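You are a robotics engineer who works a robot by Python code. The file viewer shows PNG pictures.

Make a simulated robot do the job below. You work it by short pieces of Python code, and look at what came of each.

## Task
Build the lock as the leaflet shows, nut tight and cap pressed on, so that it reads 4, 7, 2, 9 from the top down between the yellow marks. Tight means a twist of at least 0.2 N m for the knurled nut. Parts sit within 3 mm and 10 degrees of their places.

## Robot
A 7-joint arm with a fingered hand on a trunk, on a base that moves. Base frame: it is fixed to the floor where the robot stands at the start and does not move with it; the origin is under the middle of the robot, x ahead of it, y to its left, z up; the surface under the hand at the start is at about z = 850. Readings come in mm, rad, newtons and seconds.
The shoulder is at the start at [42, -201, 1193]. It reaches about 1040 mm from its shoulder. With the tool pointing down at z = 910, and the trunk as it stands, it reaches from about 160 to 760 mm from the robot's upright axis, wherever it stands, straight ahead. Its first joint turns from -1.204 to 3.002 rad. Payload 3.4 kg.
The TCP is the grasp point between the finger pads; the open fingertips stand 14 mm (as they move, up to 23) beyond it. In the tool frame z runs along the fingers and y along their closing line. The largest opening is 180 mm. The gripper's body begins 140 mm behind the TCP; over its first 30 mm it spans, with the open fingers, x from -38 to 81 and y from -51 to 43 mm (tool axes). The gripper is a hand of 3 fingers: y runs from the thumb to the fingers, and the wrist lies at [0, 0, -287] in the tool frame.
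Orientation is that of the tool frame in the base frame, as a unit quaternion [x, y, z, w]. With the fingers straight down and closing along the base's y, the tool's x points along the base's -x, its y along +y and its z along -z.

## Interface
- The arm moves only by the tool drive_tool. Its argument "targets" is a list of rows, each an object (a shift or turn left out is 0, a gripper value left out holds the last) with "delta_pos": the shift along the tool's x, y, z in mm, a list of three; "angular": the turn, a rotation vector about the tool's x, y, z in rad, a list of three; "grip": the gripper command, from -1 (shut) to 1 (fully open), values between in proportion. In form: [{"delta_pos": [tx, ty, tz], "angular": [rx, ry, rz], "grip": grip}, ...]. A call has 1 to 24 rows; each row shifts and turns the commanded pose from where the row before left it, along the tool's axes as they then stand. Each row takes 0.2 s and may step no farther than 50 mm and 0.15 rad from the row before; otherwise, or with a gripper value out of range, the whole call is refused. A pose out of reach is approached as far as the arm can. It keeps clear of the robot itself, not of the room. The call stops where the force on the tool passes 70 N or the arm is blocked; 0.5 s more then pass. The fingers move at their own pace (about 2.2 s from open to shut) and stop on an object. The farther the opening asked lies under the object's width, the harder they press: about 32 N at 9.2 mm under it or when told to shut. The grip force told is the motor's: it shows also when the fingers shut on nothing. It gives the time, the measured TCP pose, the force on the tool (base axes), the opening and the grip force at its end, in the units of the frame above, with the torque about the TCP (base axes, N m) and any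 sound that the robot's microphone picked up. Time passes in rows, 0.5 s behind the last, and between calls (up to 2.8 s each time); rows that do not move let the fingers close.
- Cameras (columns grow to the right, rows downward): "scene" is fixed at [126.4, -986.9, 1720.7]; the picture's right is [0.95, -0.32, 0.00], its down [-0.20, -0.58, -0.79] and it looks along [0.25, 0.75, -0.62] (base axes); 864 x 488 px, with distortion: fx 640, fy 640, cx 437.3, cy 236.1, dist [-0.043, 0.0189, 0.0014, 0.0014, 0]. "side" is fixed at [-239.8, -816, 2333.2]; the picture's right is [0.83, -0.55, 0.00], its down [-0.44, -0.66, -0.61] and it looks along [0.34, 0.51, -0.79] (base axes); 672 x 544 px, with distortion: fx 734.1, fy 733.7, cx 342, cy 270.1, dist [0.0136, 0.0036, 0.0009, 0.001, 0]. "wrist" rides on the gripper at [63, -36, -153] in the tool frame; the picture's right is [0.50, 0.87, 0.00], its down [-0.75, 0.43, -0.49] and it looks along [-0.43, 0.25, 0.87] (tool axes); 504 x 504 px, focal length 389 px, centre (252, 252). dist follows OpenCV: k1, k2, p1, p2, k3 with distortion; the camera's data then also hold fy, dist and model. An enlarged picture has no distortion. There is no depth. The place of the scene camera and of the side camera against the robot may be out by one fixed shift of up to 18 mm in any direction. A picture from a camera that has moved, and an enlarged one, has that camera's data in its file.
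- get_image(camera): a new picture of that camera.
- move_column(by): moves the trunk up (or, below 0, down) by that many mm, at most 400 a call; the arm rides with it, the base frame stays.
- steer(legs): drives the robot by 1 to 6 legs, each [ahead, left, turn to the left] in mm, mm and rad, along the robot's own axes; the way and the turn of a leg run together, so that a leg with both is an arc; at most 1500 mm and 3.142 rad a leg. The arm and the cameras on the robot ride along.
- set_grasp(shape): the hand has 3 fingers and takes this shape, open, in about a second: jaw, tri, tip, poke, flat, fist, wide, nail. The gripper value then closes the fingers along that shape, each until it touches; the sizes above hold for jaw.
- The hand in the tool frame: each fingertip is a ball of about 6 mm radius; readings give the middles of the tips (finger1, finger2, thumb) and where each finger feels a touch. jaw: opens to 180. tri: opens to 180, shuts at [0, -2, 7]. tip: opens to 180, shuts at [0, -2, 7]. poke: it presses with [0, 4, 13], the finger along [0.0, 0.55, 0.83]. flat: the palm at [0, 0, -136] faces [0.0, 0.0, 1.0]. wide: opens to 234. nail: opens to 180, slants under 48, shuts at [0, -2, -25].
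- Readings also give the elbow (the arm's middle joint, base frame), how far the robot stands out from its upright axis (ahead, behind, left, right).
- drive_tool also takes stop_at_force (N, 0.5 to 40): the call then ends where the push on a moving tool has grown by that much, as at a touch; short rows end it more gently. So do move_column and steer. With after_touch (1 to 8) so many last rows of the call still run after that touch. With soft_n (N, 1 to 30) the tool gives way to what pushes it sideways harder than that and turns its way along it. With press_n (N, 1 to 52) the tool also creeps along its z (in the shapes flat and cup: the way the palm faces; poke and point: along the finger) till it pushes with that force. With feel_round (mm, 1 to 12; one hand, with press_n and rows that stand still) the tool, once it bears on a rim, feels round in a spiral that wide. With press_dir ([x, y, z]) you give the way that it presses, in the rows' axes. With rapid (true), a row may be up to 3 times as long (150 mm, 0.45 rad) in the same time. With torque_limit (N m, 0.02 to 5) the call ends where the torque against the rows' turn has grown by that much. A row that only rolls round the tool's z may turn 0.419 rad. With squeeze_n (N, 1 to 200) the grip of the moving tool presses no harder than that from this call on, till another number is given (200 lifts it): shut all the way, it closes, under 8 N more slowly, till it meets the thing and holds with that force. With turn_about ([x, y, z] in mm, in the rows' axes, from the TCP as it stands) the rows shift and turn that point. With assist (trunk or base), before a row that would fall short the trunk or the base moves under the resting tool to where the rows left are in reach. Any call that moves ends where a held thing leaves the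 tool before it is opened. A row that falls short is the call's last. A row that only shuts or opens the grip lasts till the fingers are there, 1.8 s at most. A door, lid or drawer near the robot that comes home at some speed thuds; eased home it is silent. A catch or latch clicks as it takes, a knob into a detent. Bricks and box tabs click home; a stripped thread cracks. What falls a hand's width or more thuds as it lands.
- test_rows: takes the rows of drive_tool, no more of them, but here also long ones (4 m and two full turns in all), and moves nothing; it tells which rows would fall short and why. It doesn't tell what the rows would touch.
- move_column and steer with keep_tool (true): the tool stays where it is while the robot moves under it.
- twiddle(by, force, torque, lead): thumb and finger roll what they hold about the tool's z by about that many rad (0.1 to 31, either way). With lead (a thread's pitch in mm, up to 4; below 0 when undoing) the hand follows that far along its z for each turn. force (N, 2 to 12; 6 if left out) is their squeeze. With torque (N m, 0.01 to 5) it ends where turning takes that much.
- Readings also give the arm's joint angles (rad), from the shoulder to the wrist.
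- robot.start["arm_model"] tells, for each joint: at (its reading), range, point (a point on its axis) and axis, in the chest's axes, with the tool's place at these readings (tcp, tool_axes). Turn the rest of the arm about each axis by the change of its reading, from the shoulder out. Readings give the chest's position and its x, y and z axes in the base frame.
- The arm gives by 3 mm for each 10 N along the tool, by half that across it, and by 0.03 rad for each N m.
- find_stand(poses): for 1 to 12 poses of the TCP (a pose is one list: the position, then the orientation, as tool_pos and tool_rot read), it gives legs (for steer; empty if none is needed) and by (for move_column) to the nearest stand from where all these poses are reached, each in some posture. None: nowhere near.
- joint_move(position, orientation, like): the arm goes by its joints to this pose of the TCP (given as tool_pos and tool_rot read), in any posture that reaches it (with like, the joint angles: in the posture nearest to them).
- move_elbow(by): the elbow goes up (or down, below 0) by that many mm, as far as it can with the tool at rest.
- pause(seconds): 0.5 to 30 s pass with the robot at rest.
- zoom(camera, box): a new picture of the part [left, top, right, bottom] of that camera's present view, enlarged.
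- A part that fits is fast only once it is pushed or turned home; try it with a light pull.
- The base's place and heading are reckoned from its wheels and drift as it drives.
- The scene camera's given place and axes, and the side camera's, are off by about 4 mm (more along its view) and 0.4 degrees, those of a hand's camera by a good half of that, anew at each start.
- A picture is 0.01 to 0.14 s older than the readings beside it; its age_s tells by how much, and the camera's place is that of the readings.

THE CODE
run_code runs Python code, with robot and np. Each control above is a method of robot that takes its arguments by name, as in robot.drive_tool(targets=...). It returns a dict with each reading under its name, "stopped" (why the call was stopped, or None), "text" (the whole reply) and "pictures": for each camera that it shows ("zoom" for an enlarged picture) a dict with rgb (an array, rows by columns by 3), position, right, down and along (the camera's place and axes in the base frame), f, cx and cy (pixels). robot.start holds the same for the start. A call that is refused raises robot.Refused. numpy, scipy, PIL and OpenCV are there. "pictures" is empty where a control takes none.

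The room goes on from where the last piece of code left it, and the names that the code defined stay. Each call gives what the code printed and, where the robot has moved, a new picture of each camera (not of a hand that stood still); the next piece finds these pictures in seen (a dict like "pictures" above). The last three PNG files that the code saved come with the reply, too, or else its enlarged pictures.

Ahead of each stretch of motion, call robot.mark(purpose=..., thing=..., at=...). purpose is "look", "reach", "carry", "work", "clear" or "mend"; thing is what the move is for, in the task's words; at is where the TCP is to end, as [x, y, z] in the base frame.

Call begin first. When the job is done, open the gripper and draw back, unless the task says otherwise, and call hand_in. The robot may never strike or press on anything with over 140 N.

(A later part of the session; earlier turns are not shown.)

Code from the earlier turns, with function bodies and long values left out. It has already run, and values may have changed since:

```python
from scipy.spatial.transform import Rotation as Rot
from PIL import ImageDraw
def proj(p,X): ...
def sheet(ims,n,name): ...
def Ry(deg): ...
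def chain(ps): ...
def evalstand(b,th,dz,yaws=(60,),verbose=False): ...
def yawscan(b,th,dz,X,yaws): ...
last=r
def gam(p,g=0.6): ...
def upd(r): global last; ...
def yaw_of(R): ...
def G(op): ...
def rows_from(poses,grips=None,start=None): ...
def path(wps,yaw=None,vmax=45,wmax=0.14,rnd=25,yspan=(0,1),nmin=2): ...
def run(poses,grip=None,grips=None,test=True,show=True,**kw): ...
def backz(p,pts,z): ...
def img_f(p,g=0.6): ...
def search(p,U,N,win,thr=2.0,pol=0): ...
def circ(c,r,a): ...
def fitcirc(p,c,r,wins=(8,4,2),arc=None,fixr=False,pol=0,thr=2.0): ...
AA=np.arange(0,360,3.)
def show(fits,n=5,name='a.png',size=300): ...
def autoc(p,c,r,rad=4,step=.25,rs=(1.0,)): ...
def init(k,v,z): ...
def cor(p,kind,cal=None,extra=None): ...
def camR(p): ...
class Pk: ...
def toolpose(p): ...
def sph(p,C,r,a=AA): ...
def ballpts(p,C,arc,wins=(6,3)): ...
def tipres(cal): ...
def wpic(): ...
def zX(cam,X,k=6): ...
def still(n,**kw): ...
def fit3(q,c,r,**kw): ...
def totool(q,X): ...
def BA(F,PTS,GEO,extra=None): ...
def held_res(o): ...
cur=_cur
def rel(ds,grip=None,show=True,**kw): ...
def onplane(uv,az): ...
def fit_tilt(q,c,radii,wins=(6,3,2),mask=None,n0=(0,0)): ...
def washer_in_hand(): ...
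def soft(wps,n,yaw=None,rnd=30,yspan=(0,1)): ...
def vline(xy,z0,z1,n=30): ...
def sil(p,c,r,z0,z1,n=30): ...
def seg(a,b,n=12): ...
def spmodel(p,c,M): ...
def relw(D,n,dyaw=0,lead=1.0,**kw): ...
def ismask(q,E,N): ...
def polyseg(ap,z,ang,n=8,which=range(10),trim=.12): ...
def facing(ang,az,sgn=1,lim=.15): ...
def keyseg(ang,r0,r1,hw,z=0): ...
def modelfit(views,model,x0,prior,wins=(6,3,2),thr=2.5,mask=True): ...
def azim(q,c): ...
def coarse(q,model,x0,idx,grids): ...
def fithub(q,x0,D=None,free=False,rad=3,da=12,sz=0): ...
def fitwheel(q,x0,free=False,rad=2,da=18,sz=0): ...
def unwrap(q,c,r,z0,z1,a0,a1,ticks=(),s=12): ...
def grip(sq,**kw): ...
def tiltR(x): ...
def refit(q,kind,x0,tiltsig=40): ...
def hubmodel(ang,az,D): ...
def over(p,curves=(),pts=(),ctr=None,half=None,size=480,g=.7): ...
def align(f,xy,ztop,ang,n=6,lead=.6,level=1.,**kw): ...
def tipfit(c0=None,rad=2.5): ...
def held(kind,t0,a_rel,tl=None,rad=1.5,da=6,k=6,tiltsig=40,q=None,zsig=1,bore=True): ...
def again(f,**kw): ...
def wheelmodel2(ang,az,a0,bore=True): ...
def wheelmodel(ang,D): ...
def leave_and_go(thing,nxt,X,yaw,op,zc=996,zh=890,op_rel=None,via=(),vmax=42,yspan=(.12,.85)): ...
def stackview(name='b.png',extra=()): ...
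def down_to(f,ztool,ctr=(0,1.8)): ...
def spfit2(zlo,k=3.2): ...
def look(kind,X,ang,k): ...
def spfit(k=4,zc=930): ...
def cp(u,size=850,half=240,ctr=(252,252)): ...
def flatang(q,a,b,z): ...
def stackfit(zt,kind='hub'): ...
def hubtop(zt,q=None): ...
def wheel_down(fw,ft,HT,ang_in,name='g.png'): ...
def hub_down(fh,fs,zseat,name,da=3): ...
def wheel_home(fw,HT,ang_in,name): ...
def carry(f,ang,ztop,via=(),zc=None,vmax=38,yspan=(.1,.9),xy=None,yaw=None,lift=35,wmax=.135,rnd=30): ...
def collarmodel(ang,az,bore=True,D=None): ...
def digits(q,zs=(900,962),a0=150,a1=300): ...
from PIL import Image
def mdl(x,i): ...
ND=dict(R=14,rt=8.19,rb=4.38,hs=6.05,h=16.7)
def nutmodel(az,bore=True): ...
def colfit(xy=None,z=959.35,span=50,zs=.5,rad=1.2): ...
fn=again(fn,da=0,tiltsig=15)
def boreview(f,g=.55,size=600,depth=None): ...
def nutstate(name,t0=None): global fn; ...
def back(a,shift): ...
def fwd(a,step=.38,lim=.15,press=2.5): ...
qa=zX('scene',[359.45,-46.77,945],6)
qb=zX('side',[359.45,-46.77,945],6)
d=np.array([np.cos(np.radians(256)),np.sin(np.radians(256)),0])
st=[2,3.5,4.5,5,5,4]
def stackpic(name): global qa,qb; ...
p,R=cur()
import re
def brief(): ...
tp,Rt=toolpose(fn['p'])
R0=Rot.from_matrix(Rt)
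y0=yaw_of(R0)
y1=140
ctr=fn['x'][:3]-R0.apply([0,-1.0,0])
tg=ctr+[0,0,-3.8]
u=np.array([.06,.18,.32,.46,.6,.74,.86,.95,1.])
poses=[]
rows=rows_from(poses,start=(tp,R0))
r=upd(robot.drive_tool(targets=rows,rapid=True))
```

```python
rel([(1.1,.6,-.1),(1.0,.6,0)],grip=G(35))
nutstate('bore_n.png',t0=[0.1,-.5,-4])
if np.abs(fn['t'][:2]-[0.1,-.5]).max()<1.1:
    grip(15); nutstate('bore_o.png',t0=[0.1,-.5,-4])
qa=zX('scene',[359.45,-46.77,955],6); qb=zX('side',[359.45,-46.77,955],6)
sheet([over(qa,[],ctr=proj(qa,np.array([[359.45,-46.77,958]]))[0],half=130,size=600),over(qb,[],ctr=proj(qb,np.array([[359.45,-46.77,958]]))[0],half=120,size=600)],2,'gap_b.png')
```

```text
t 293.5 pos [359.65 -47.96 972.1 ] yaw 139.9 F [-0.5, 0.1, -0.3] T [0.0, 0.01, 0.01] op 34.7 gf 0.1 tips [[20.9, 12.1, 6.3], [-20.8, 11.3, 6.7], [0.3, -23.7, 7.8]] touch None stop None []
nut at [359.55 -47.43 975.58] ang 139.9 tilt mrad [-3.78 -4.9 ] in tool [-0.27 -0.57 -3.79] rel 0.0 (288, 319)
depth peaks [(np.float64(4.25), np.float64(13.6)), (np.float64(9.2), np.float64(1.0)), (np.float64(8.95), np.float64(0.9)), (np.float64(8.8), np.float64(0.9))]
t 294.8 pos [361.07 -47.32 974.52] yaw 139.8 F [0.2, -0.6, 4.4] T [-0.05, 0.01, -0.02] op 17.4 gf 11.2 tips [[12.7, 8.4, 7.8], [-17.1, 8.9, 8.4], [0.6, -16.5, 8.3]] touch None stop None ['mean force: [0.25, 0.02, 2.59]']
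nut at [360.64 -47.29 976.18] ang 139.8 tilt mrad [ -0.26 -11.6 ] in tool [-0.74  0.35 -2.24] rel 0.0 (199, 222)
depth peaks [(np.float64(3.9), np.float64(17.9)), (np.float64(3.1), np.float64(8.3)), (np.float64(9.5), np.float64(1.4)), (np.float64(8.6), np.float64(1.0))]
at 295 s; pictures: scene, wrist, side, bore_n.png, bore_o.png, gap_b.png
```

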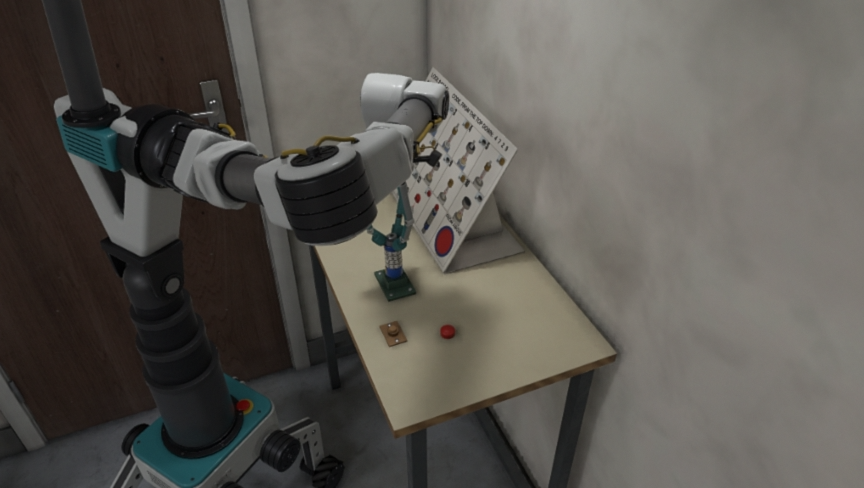

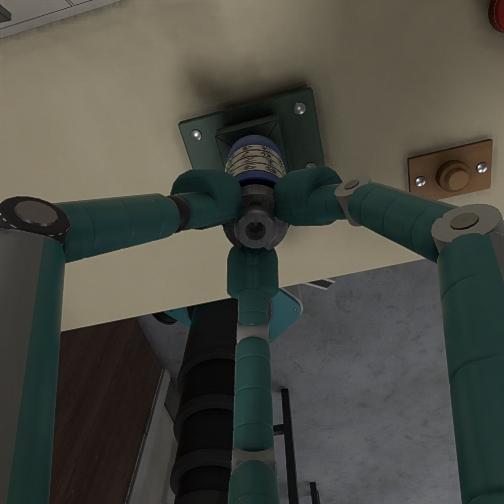

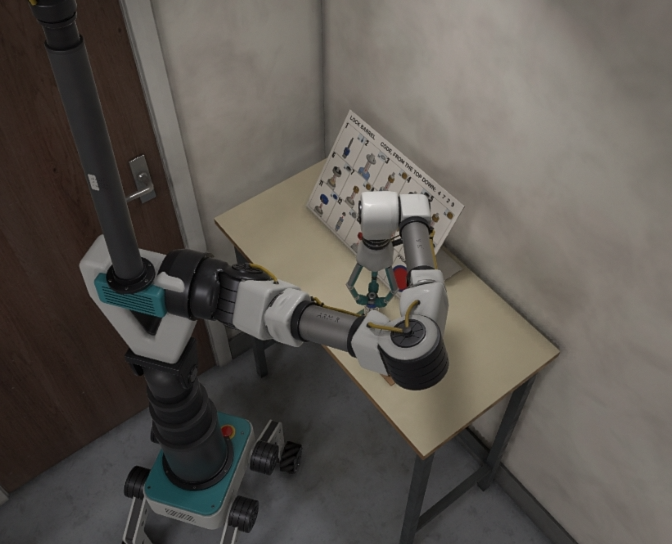

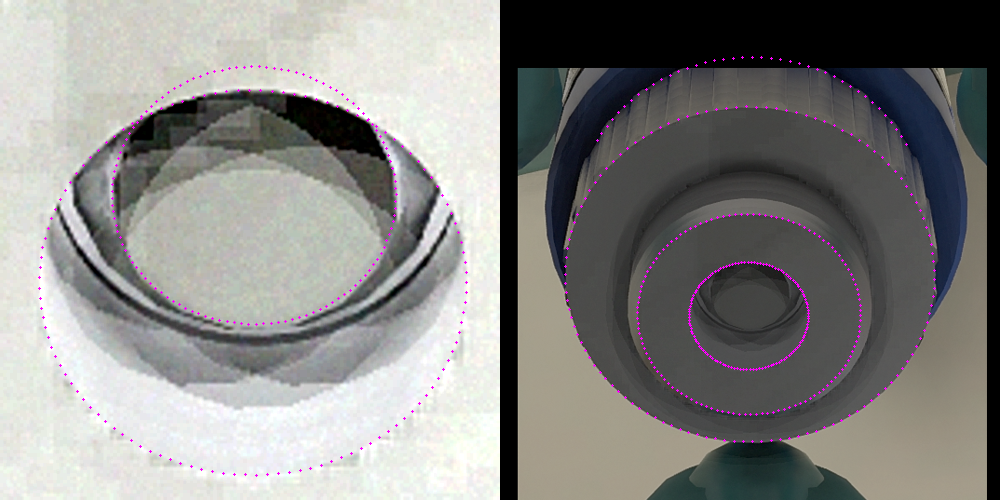

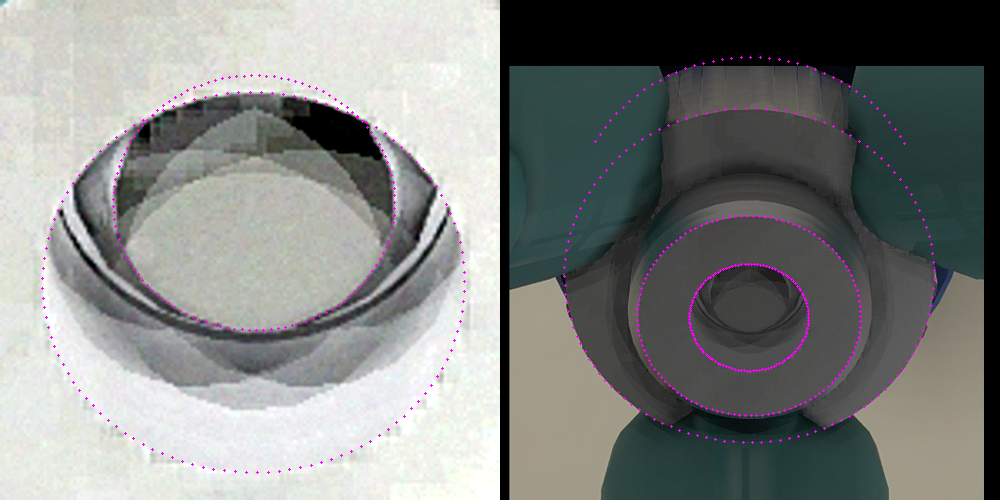

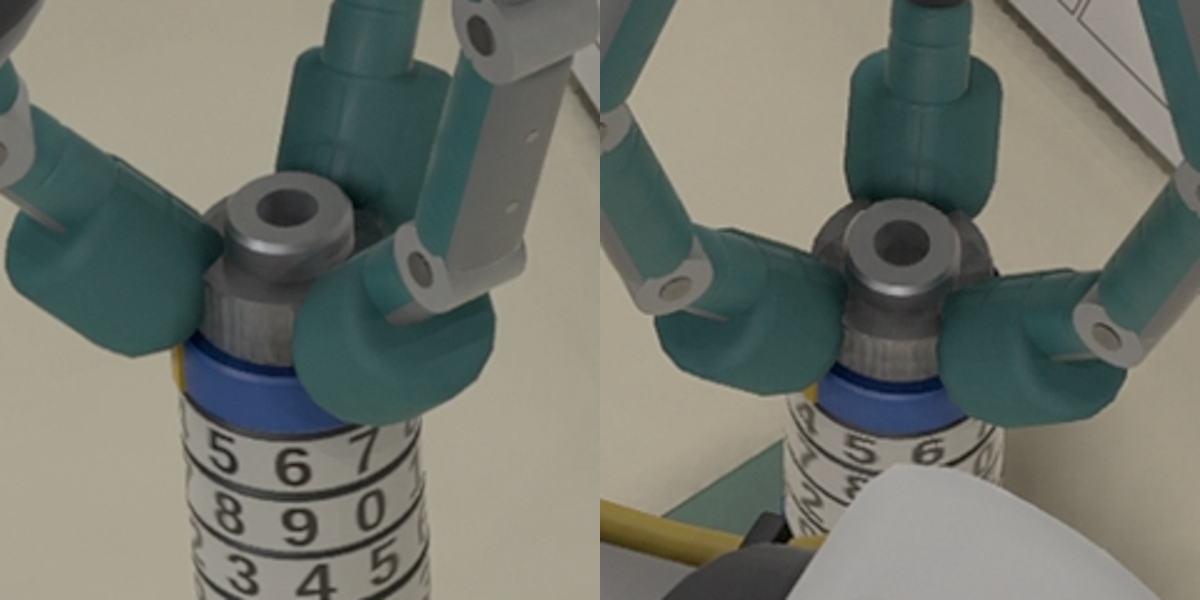

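```python
r=upd(robot.pause(seconds=.5)); print(r['text'])
nutstate('bore_p.png',t0=[0,0,-3])
```

```text
time: 295.9
tool_pos: [360.2, -46.8, 974.3]
tool_rot: [0.939, -0.343, -0.001, -0.003]
wrist_force: [-0.6, 0.9, 4.5]
mean force: [0.65, -0.43, 4.23]
torque: [-0.07, 0.02, -0.04]
opening: 17.5
grasp_force: 15.6
shape: tip
fingertips: [[11.3, 9.0, 7.3], [-14.0, 7.0, 6.8], [-0.2, -12.4, 5.7]]
touch: [[11.3, 7.1, 10.7], [-13.3, 7.6, 10.2], [0.2, -12.2, 5.7]]
joint angles: [0.913, 2.054, -0.836, 2.271, -1.293, 1.41, 0.15]
elbow: [199.9, -361.9, 1310.9]
trunk travel left (down, up): [-296.0, 246.0]
robot x, y, heading: [-112.2, 99.6, 0.7]
stands out: [335.0, 285.0, 263.0, 637.0]
chest position: [-88.7, 108.5, 1190.1]
chest axes: [[0.761, 0.6443, -0.0758], [-0.6459, 0.7634, 0.0055], [0.0614, 0.0448, 0.9971]]
nut at [358.92 -47.19 976.44] ang 139.8 tilt mrad [  6.05 -16.1 ] in tool [-0.74  0.89 -2.59] rel 0.0 (189, 219)
depth peaks [(np.float64(3.9), np.float64(20.0)), (np.float64(3.15), np.float64(7.6)), (np.float64(9.85), np.float64(1.9)), (np.float64(9.7), np.float64(1.9))]
at 296 s; pictures: scene, wrist, side, bore_p.png
```

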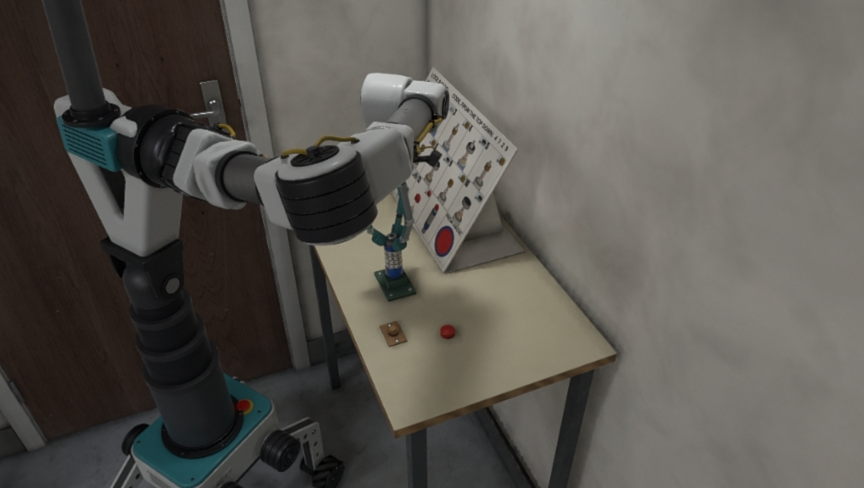

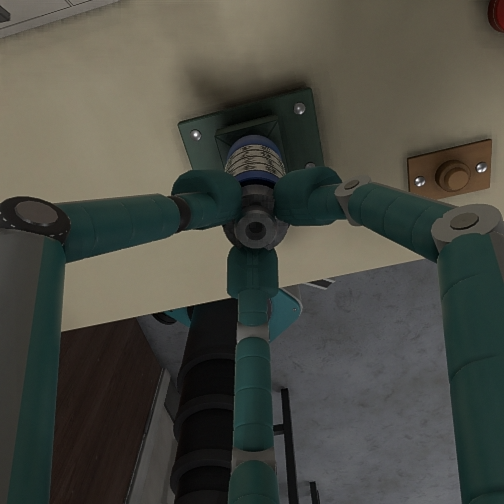

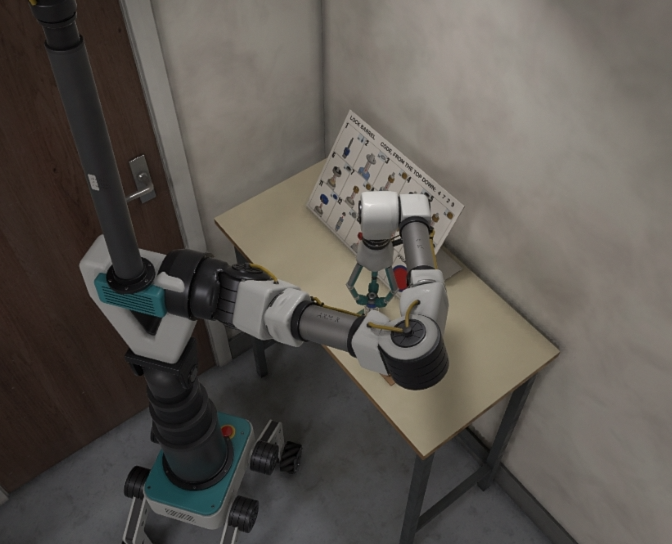

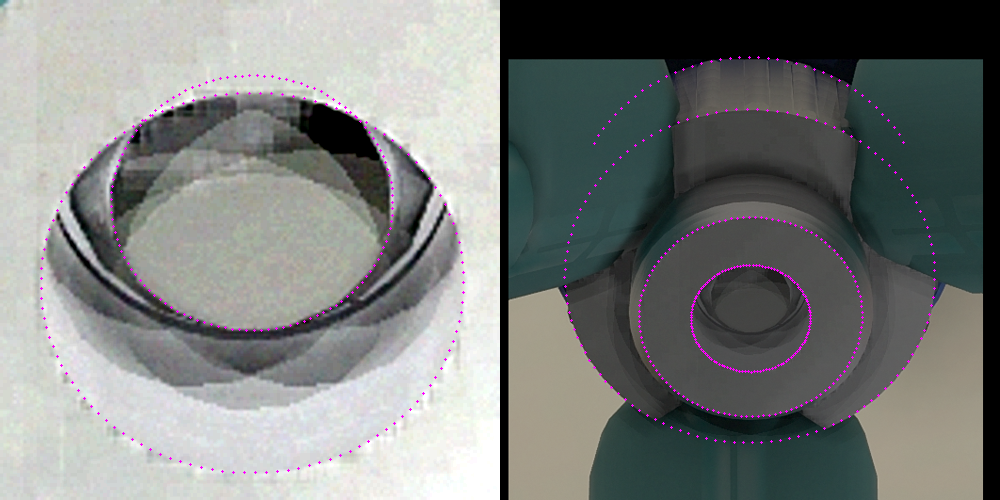

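```python
robot.mark(purpose="work",thing="knurled nut",at=[360,-46.8,974])
r=upd(robot.drive_tool(targets=[dict(angular=[0,0,.075])]*6,torque_limit=.35)); brief()
nutstate('bore_q.png',t0=[0,0,-3])
```

```text
t 297.8 pos [360.15 -47.04 972.87] yaw 114.2 F [1.0, 1.1, 1.2] T [0.02, 0.01, 0.04] op 18.2 gf 13.8 tips [[12.8, 5.5, 7.2], [-11.8, 8.2, 7.1], [-0.4, -13.0, 5.6]] touch None stop None []
nut at [359.36 -48.41 975.71] ang 114.2 tilt mrad [ 2.   -8.13] in tool [ 0.32  0.7  -2.69] rel 0.0 (224, 238)
depth peaks [(np.float64(3.9), np.float64(18.9)), (np.float64(3.1), np.float64(8.0)), (np.float64(9.55), np.float64(1.4)), (np.float64(8.65), np.float64(0.8))]
at 298 s; pictures: scene, wrist, side, bore_q.png
```

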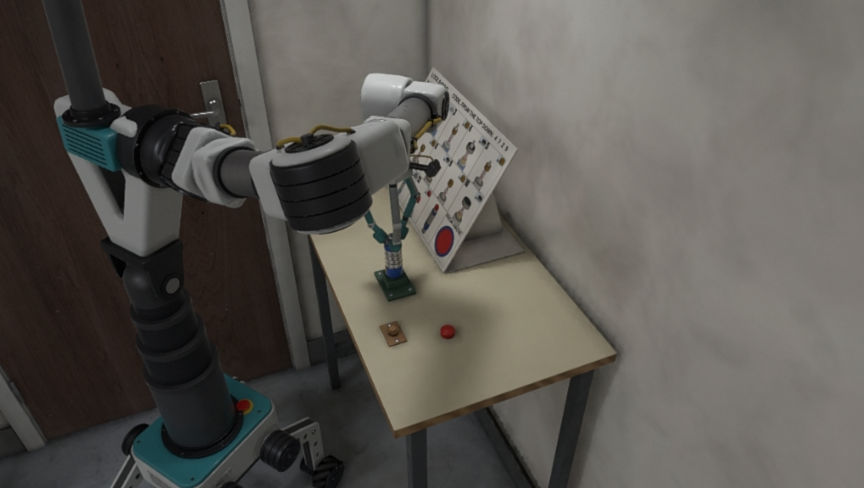

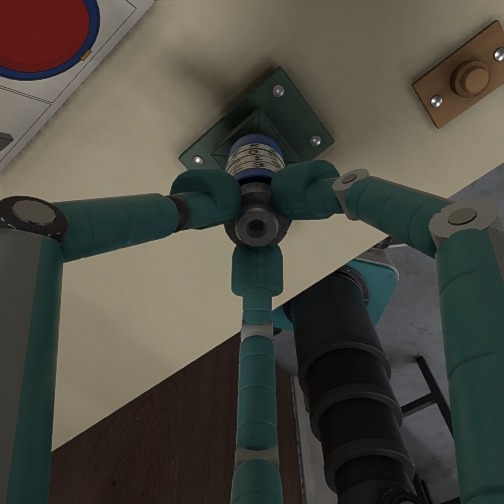

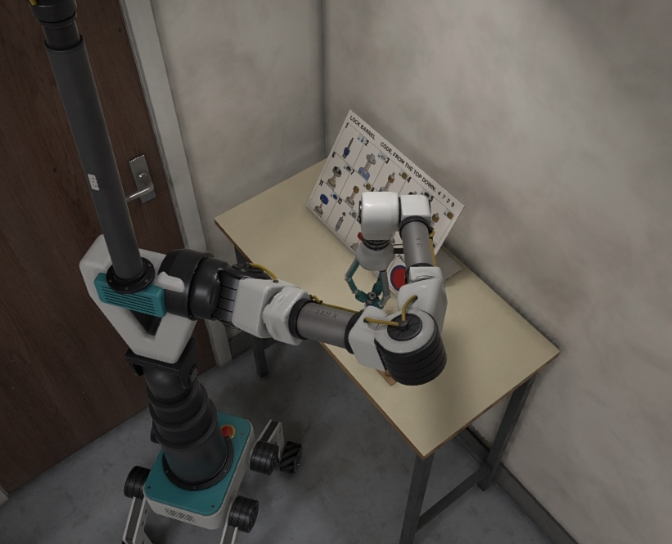

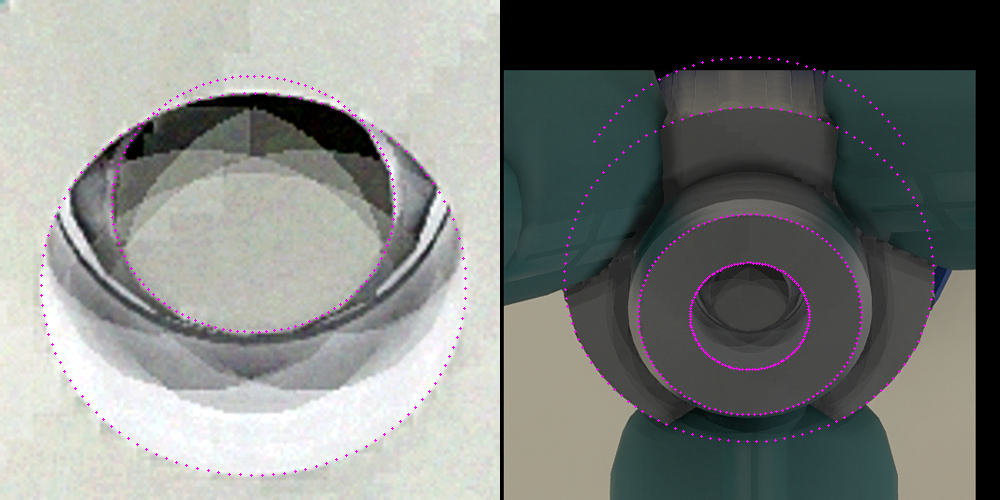

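```python
KN=[fn['p']]
for i in range(3):
    r=upd(robot.drive_tool(targets=[dict(angular=[0,0,.11])]*5,torque_limit=.33)); brief()
    KN.append(zX('wrist',cur()[0],6))
    if r['stopped'] or r['opening']<15 or np.hypot(*r['wrist_force'][:2])>4 or r['torque'][2]>.12: break
nutstate('bore_r.png',t0=[0,0,-3])
```

```text
t 302.3 pos [359.89 -48.49 973.03] yaw 82.7 F [1.2, 1.1, 2.4] T [-0.08, 0.04, 0.09] op 17.8 gf 11.1 tips [[13.3, 6.2, 7.0], [-11.6, 10.2, 7.3], [-0.4, -13.0, 5.6]] touch [[12.6, 6.9, 7.3], [-11.4, 9.3, 6.8], [0.2, -12.7, 5.4]] stop None []
t 304.0 pos [361.17 -47.   973.7 ] yaw 51.2 F [1.5, 1.0, 0.6] T [-0.03, -0.04, 0.08] op 17.0 gf 14.2 tips [[15.4, 4.1, 7.1], [-8.8, 11.9, 5.9], [0.4, -11.9, 5.8]] touch None stop None []
t 305.8 pos [360.64 -49.36 972.71] yaw 19.9 F [2.2, -2.9, -0.6] T [-0.3, 0.09, 0.1] op 16.4 gf 15.5 tips [[18.7, -0.6, 6.6], [-1.4, 13.3, 5.1], [0.0, -10.4, 5.8]] touch [[18.7, -1.0, 7.5], [-3.3, 11.9, 4.7], [0.3, -10.8, 5.7]] stop None []
nut at [359.12 -51.19 974.84] ang 19.7 tilt mrad [1.47 4.19] in tool [ 2.   -1.56 -2.04] rel 0.0 (44, 78)
depth peaks [(np.float64(8.2), np.float64(2.6)), (np.float64(8.4), np.float64(2.5)), (np.float64(8.0), np.float64(2.4)), (np.float64(7.2), np.float64(2.4))]
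at 306 s; pictures: scene, wrist, side, bore_r.png
```

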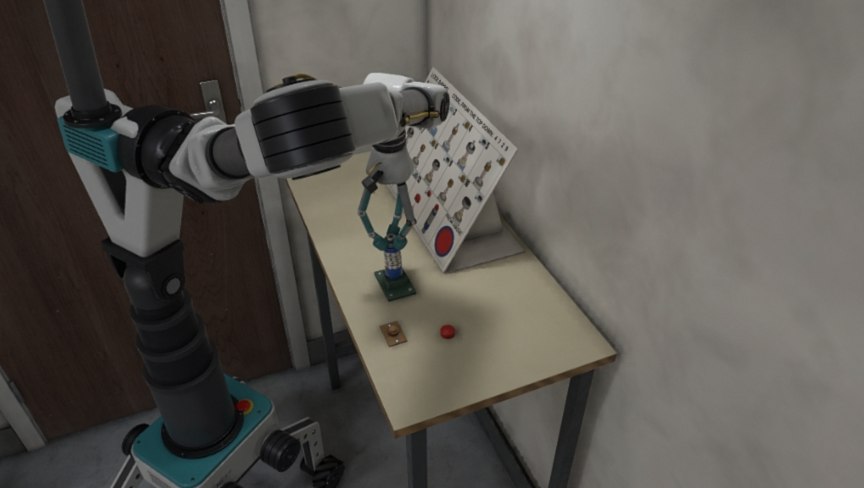

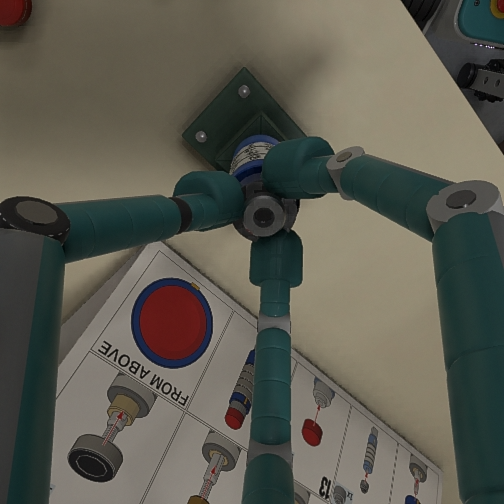

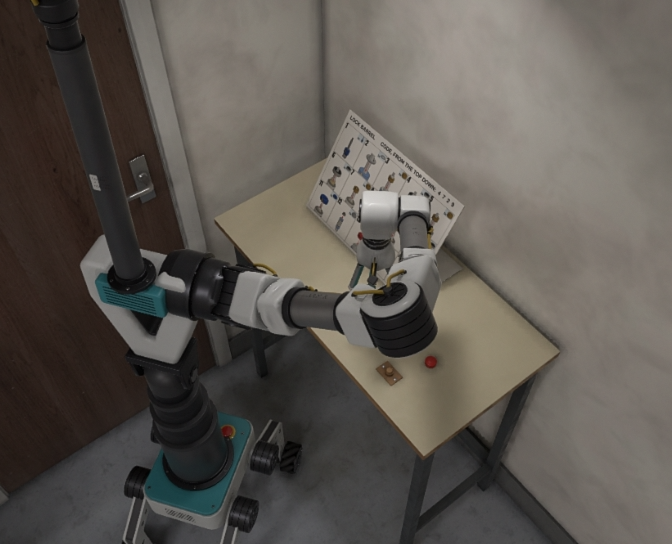

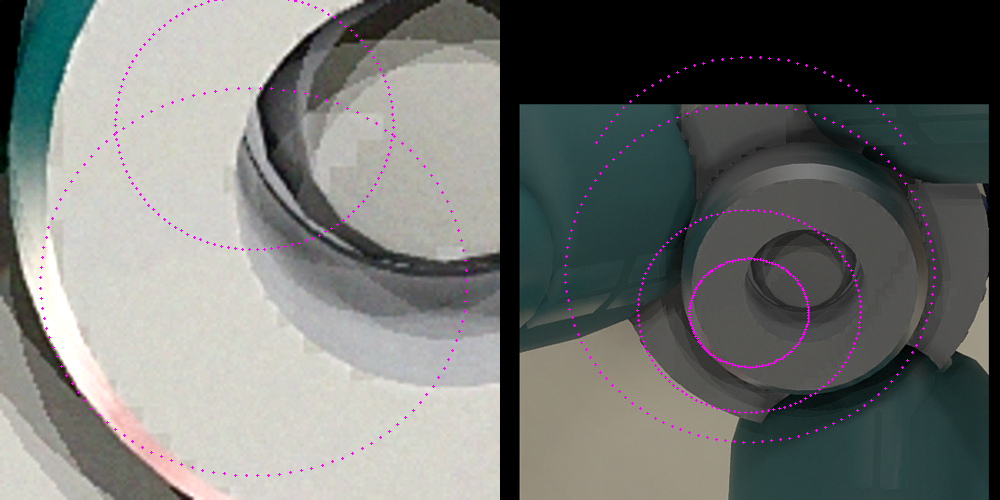

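```python
robot.mark(purpose="mend",thing="knurled nut",at=[360,-46.8,973])
r=upd(robot.drive_tool(targets=still(1,grip=G(38)))); brief()
nutstate('bore_s.png',t0=[0,-.5,-3.5])
sheet([Image.fromarray(gam(q,.5)['rgb']) for q in KN],2,'knurl_a.png')
```

```text
t 307.6 pos [359.86 -49.76 972.65] yaw 19.7 F [-0.3, 0.0, -0.5] T [-0.02, 0.02, 0.02] op 38.6 gf 0.1 tips [[23.1, 13.0, 6.9], [-21.8, 11.6, 6.9], [0.0, -24.9, 7.2]] touch None stop None ['mean force: [1.71, 0.03, 0.93]']
nut at [358.49 -47.73 976.75] ang 19.7 tilt mrad [-4.63  5.1 ] in tool [ 0.12  2.44 -3.55] rel 0.0 (355, 376)
depth peaks [(np.float64(4.0), np.float64(44.0)), (np.float64(9.05), np.float64(1.3)), (np.float64(8.75), np.float64(1.2)), (np.float64(8.6), np.float64(1.1))]
at 308 s; pictures: scene, wrist, side, bore_s.png, knurl_a.png
```

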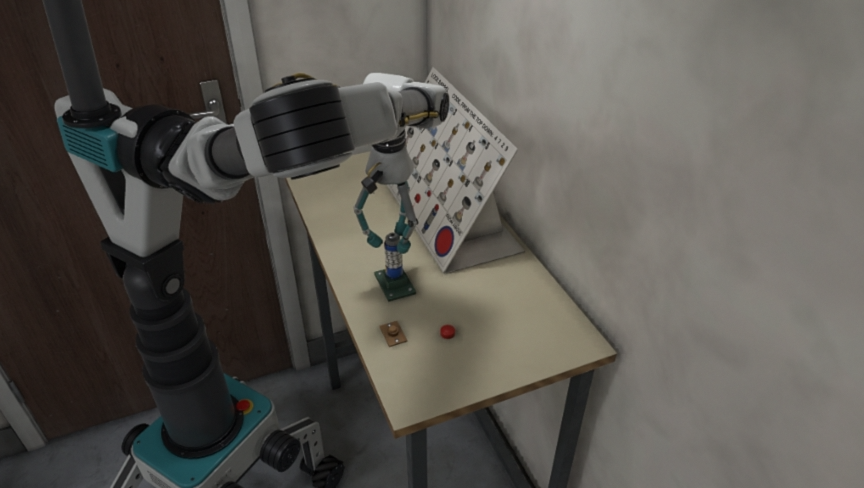

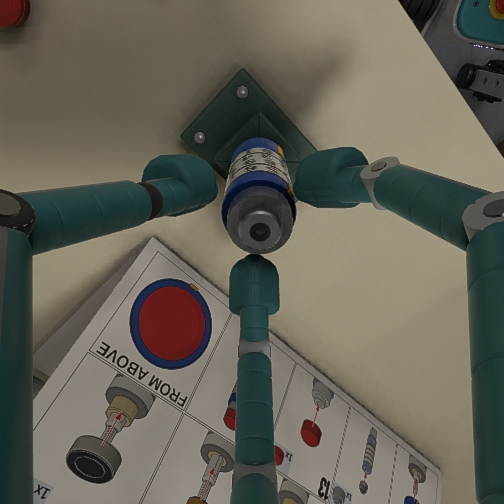

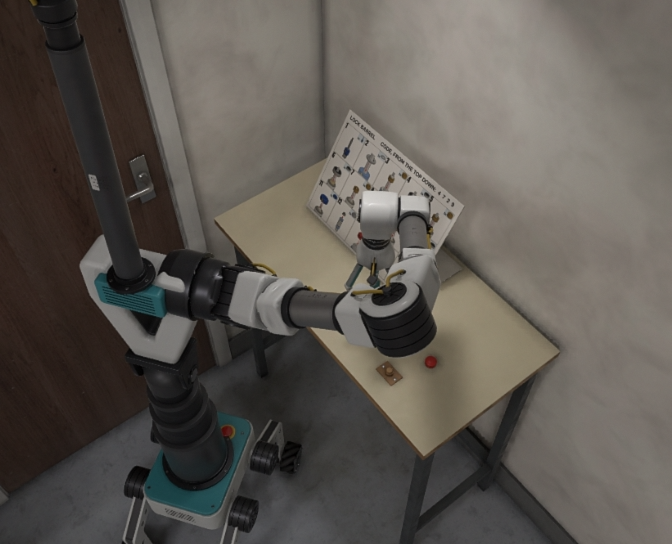

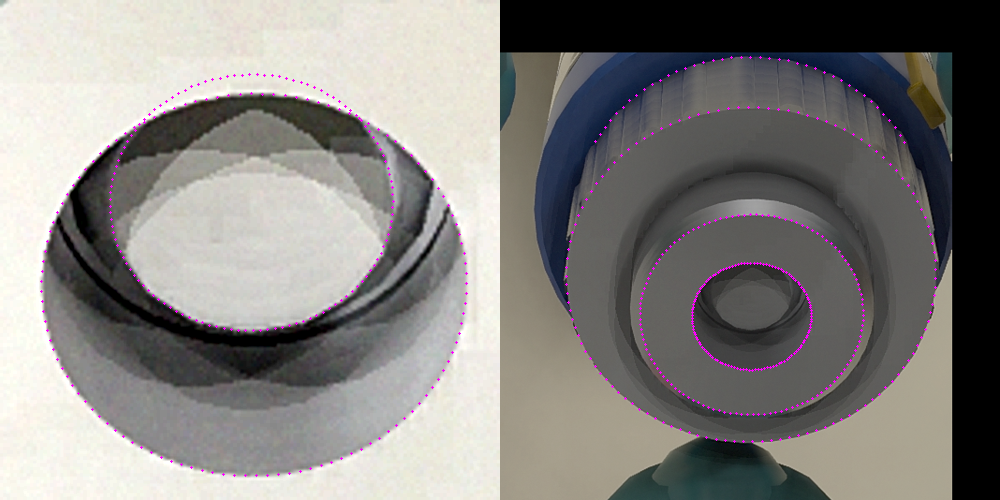

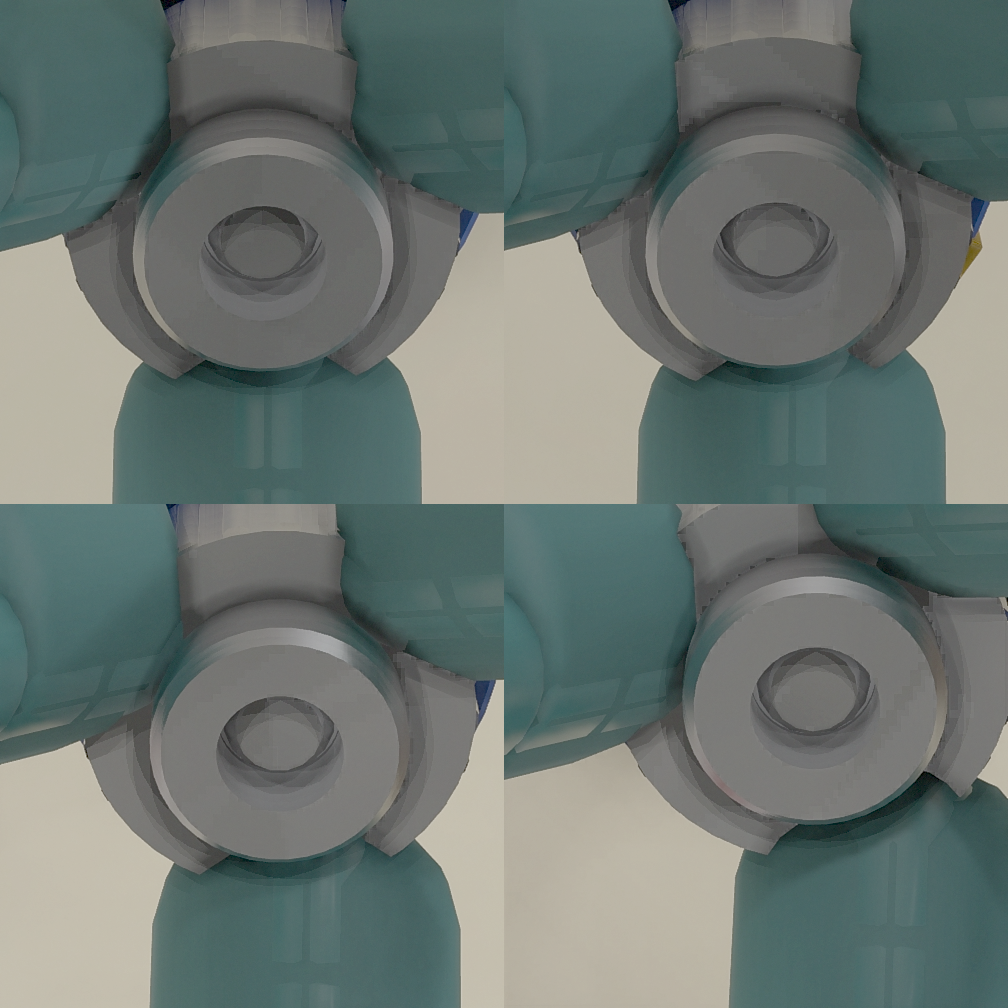

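```python
from scipy.ndimage import map_coordinates as mc, gaussian_filter1d as gf1
def fitq(q,c0,rad=7):
    az=azim(q,c0)
    def model(x,i): return [circ(x[:3],ND['rt'],AA),circ(x[:3],ND['rb'],AA),circ(x[:3]-[0,0,ND['hs']],14,AA)]
    g=np.arange(-rad,rad+.01,.15); x=coarse(q,model,np.r_[c0,0],(0,1,3),(g,g,[0]))
    x,sd,n=modelfit([q],model,x,[3,3,1,0],wins=(4,3,2),thr=1.5); return x[:3],n
def band(q,c,a0,a1,st=.1):
    A=np.arange(a0,a1,st); I=np.asarray(q['rgb'],float).mean(-1); rows=[]
    for z in np.arange(-6.3,-16.6,-.1):
        U=proj(q,circ(c+[0,0,z],14,A)); rows.append(mc(I,U[:,::-1].T,order=1,cval=0))
    return A,np.array(rows)
qn=zX('wrist',fn['x'][:3]+[-4,-4,-9],6); cN,n=fitq(qn,fn['x'][:3],2); az=azim(qn,cN); print(cN,n,az)
A,Bd=band(qn,cN,az-65,az+65)
prof=Bd[15:85].mean(0); hp=prof-gf1(prof,40)
per=np.arange(3,25,.05); sp=[np.abs((hp*np.exp(2j*np.pi*A/p_)).sum()) for p_ in per]; o=np.argsort(sp)[::-1]; 
pk=[i for i in range(1,len(per)-1) if sp[i]>sp[i-1] and sp[i]>sp[i+1]]; pk.sort(key=lambda i:-sp[i]); print([(round(per[i],2),round(sp[i])) for i in pk[:5]])
ims=[Image.fromarray(np.clip((Bd-gf1(Bd,40,axis=1))*10+128,0,255).astype(np.uint8)).convert('RGB')]
KC=[]
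for q in KN:
    tp,Rt=toolpose(q); c,n=fitq(q,tp+[0,0,2.6]); a=azim(q,c); KC.append((c,a)); print(c,n,a)
    A_,B_=band(q,c,a-65,a+65); ims.append(Image.fromarray(np.clip((B_-gf1(B_,40,axis=1))*10+128,0,255).astype(np.uint8)).convert('RGB'))
sheet(ims,1,'knurl_b.png')
```

```text
[358.58 -47.62 976.45] (312, 329) -128.16893220967978
[(np.float64(7.7), 1516), (np.float64(14.8), 1283), (np.float64(17.75), 1240), (np.float64(7.15), 942), (np.float64(8.35), 897)]
[359.34 -48.39 975.66] (223, 247) -35.4220406596667
[358.77 -49.54 975.58] (186, 210) -66.37940267726331
[359.09 -47.86 975.93] (234, 244) -96.87315804838529
[353.88 -51.09 977.25] (151, 190) -126.74906037849435
at 308 s; pictures: knurl_b.png
```

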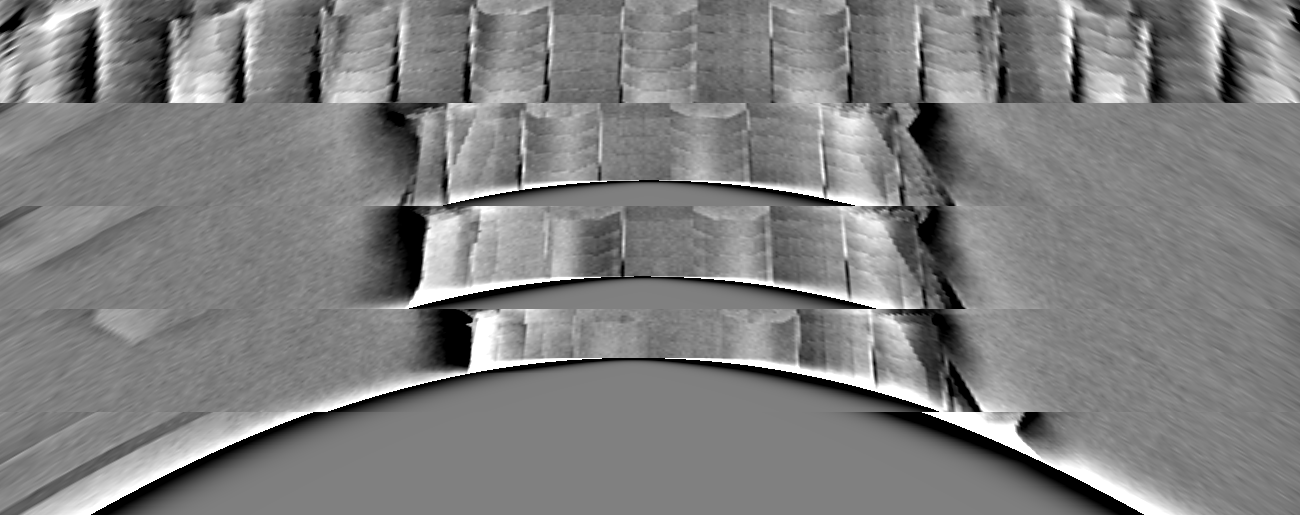

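```python
from PIL import ImageOps
ims=[]
for nm in ['bore_i','bore_j','bore_l','bore_n','bore_p','bore_q','bore_s']:
    im=Image.open(nm+'.png').convert('RGB').crop((620,50,880,130)).resize((1040,160),Image.BICUBIC); a=np.array(im).astype(float)[...,1]
    a=np.clip((a-gf1(a,50,axis=1))*8+128,0,255).astype(np.uint8); im=Image.fromarray(a).convert('RGB'); d=ImageDraw.Draw(im); d.line((520,0,520,12),fill=(255,0,0),width=2); d.text((5,5),nm,fill=(255,255,0)); ims.append(im)
sheet(ims,1,'knurl_c.png')
stackpic('slip_d.png')
```

```text
at 308 s; pictures: knurl_c.png, slip_d.png
```

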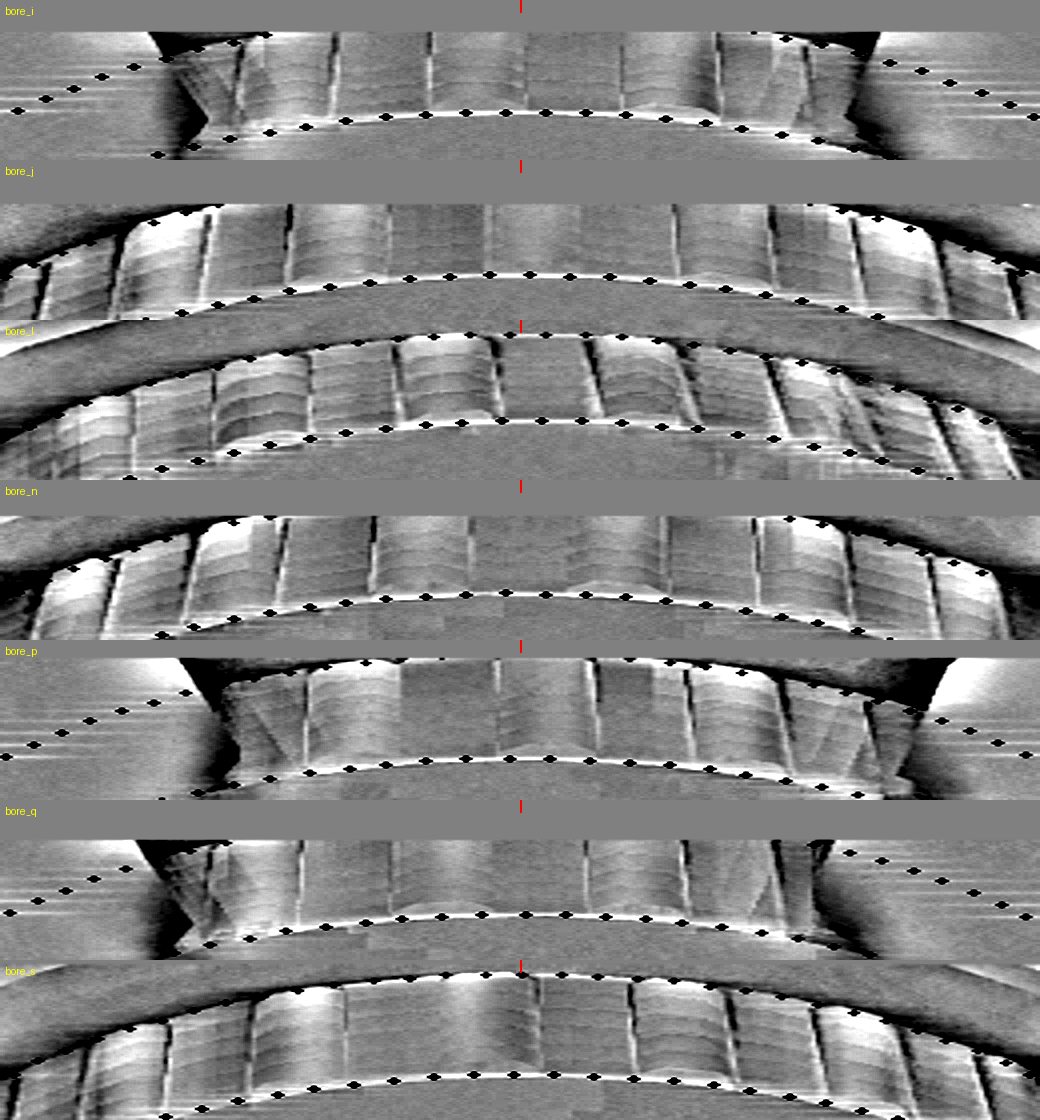

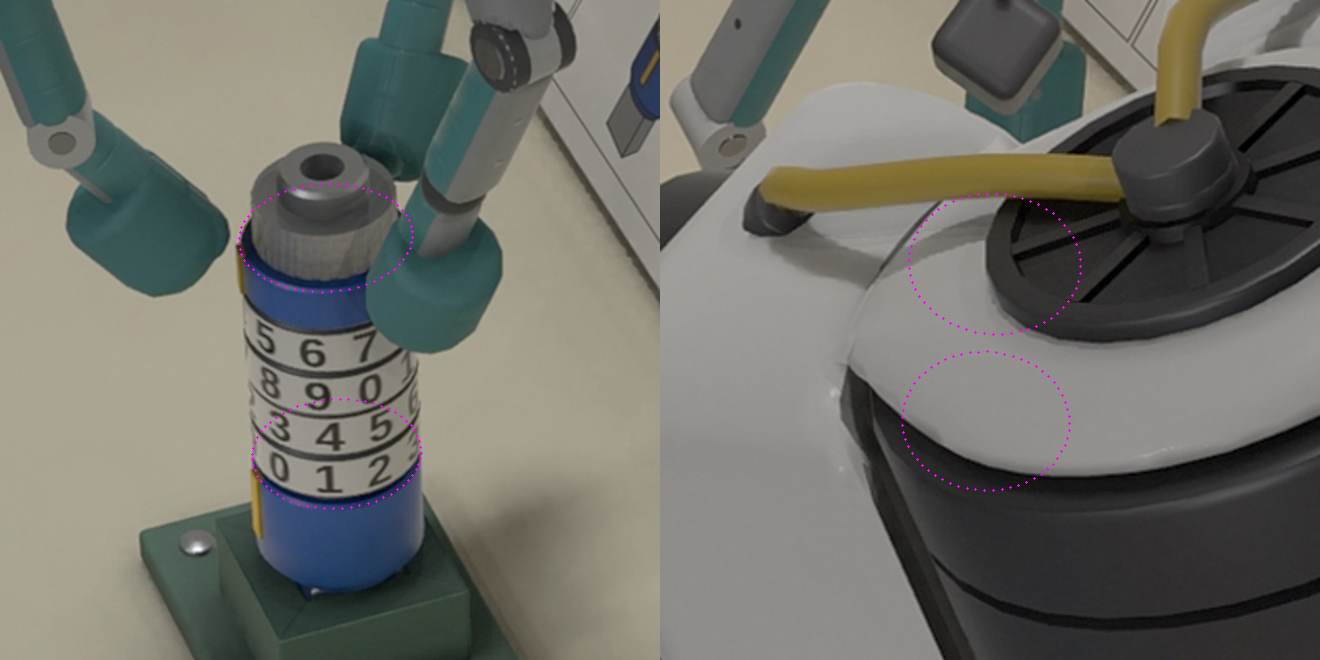

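```python
r=back(2.6,fn['t']-np.array([0,-.6,-2.6]))
nutstate('bore_t.png',t0=[0,-.5,-2.6])
def phase(name=None,rad=3):
    global fn
    tp,Rt=toolpose(wpic()); c0=tp+Rt@fn['t']; az=azim(wpic(),c0)
    q=zX('wrist',c0+[4.5*np.cos(np.radians(az)),4.5*np.sin(np.radians(az)),-6],6); c,n=fitq(q,c0,rad); fn['t']=totool(q,c); az=azim(q,c)
    a0=np.floor((az-45)/15)*15; A,B_=band(q,c,a0,a0+105)
    im=Image.fromarray(np.clip((B_-gf1(B_,40,axis=1))*10+128,0,255).astype(np.uint8)).convert('RGB'); d=ImageDraw.Draw(im)
    for k in range(8): d.line((k*150,0,k*150,25),fill=(255,0,0))
    d.text((5,40),'t %.1f yaw %.1f'%(last['time'],yaw_of(Rot.from_matrix(Rt))),fill=(255,255,0))
    print('  nut in tool',fn['t'],n); PH.append(im)
    if name: sheet(PH[-9:],1,name)
PH=[]; phase()
if np.abs(fn['t'][:2]-[0,-.6]).max()<1.3:
    r=upd(robot.drive_tool(targets=still(1,grip=G(24))+still(2),squeeze_n=200)); brief(); phase('ph_a.png')
```

```text
t 309.8 pos [359.07 -44.06 974.97] yaw 168.6 F [0.6, 0.2, -0.5] T [0.03, 0.02, 0.0] op 38.6 gf 0.0 tips [[21.7, 13.0, 6.3], [-21.8, 11.6, 6.9], [0.0, -24.9, 7.2]] touch None stop None []
nut at [360.5  -45.35 977.56] ang 168.6 tilt mrad [-0.11 -4.51] in tool [ 1.58  0.93 -2.12] rel 0.0 (295, 331)
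depth peaks [(np.float64(4.25), np.float64(13.7)), (np.float64(3.6), np.float64(8.4)), (np.float64(9.5), np.float64(1.2)), (np.float64(9.8), np.float64(1.2))]
  nut in tool [ 1.54  0.96 -2.  ] (293, 327)
at 310 s; pictures: scene, wrist, side, bore_t.png
```

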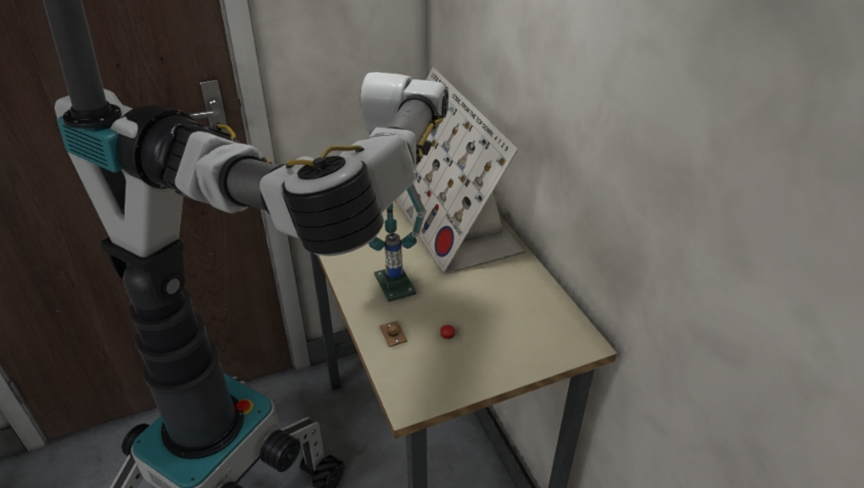

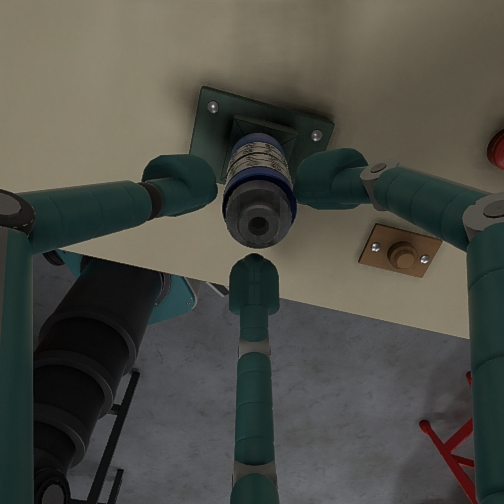

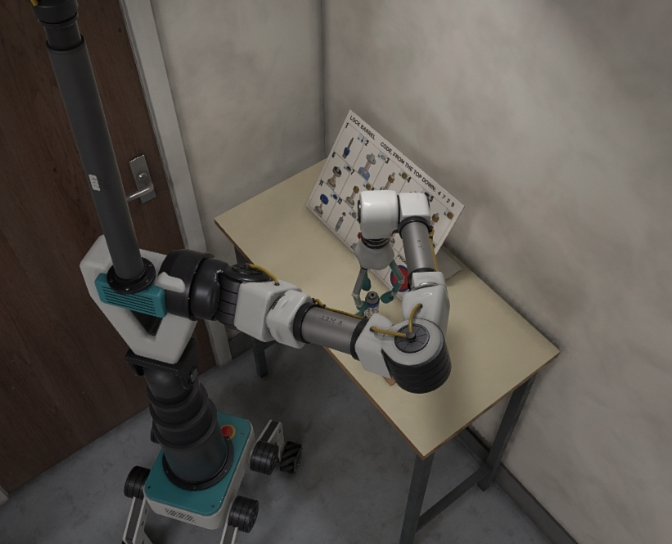

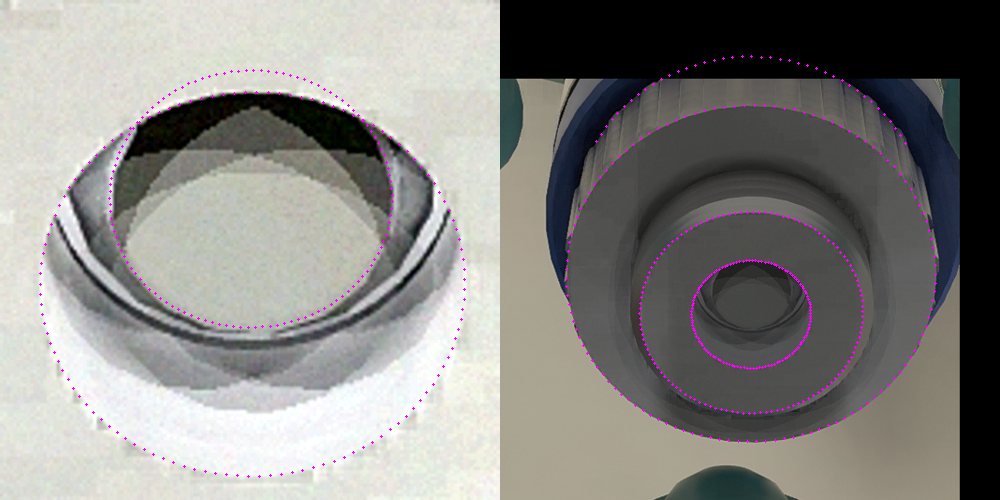

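```python
rows=[dict(delta_pos=[1.4,1.4,.4])]+still(1)+still(1,grip=G(24))+still(2)
r=upd(robot.drive_tool(targets=rows,squeeze_n=200)); brief(); fn['t']=np.array([0,-.4,-2.4]); phase('ph_b.png')
nutstate('bore_u.png')
```

```text
t 312.3 pos [360.36 -45.77 974.04] yaw 168.6 F [0.2, 0.5, 0.2] T [0.03, 0.03, 0.0] op 26.8 gf 12.1 tips [[14.7, 8.5, 5.8], [-14.8, 9.5, 6.3], [-0.1, -17.0, 6.4]] touch [[11.5, 6.9, 6.1], [-11.8, 7.2, 6.4], [1.1, -14.0, 5.7]] stop None ['mean force: [-0.21, -0.04, -0.07]']
  nut in tool [ 0.49 -0.35 -2.18] (255, 275)
nut at [361.46 -45.68 976.05] ang 168.6 tilt mrad [ 1.92 -4.56] in tool [ 0.57 -0.39 -2.37] rel 0.0 (251, 276)
depth peaks [(np.float64(3.75), np.float64(20.7)), (np.float64(9.75), np.float64(1.2)), (np.float64(9.1), np.float64(1.0)), (np.float64(8.4), np.float64(0.4))]
at 312 s; pictures: scene, wrist, side, ph_b.png, bore_u.png
```

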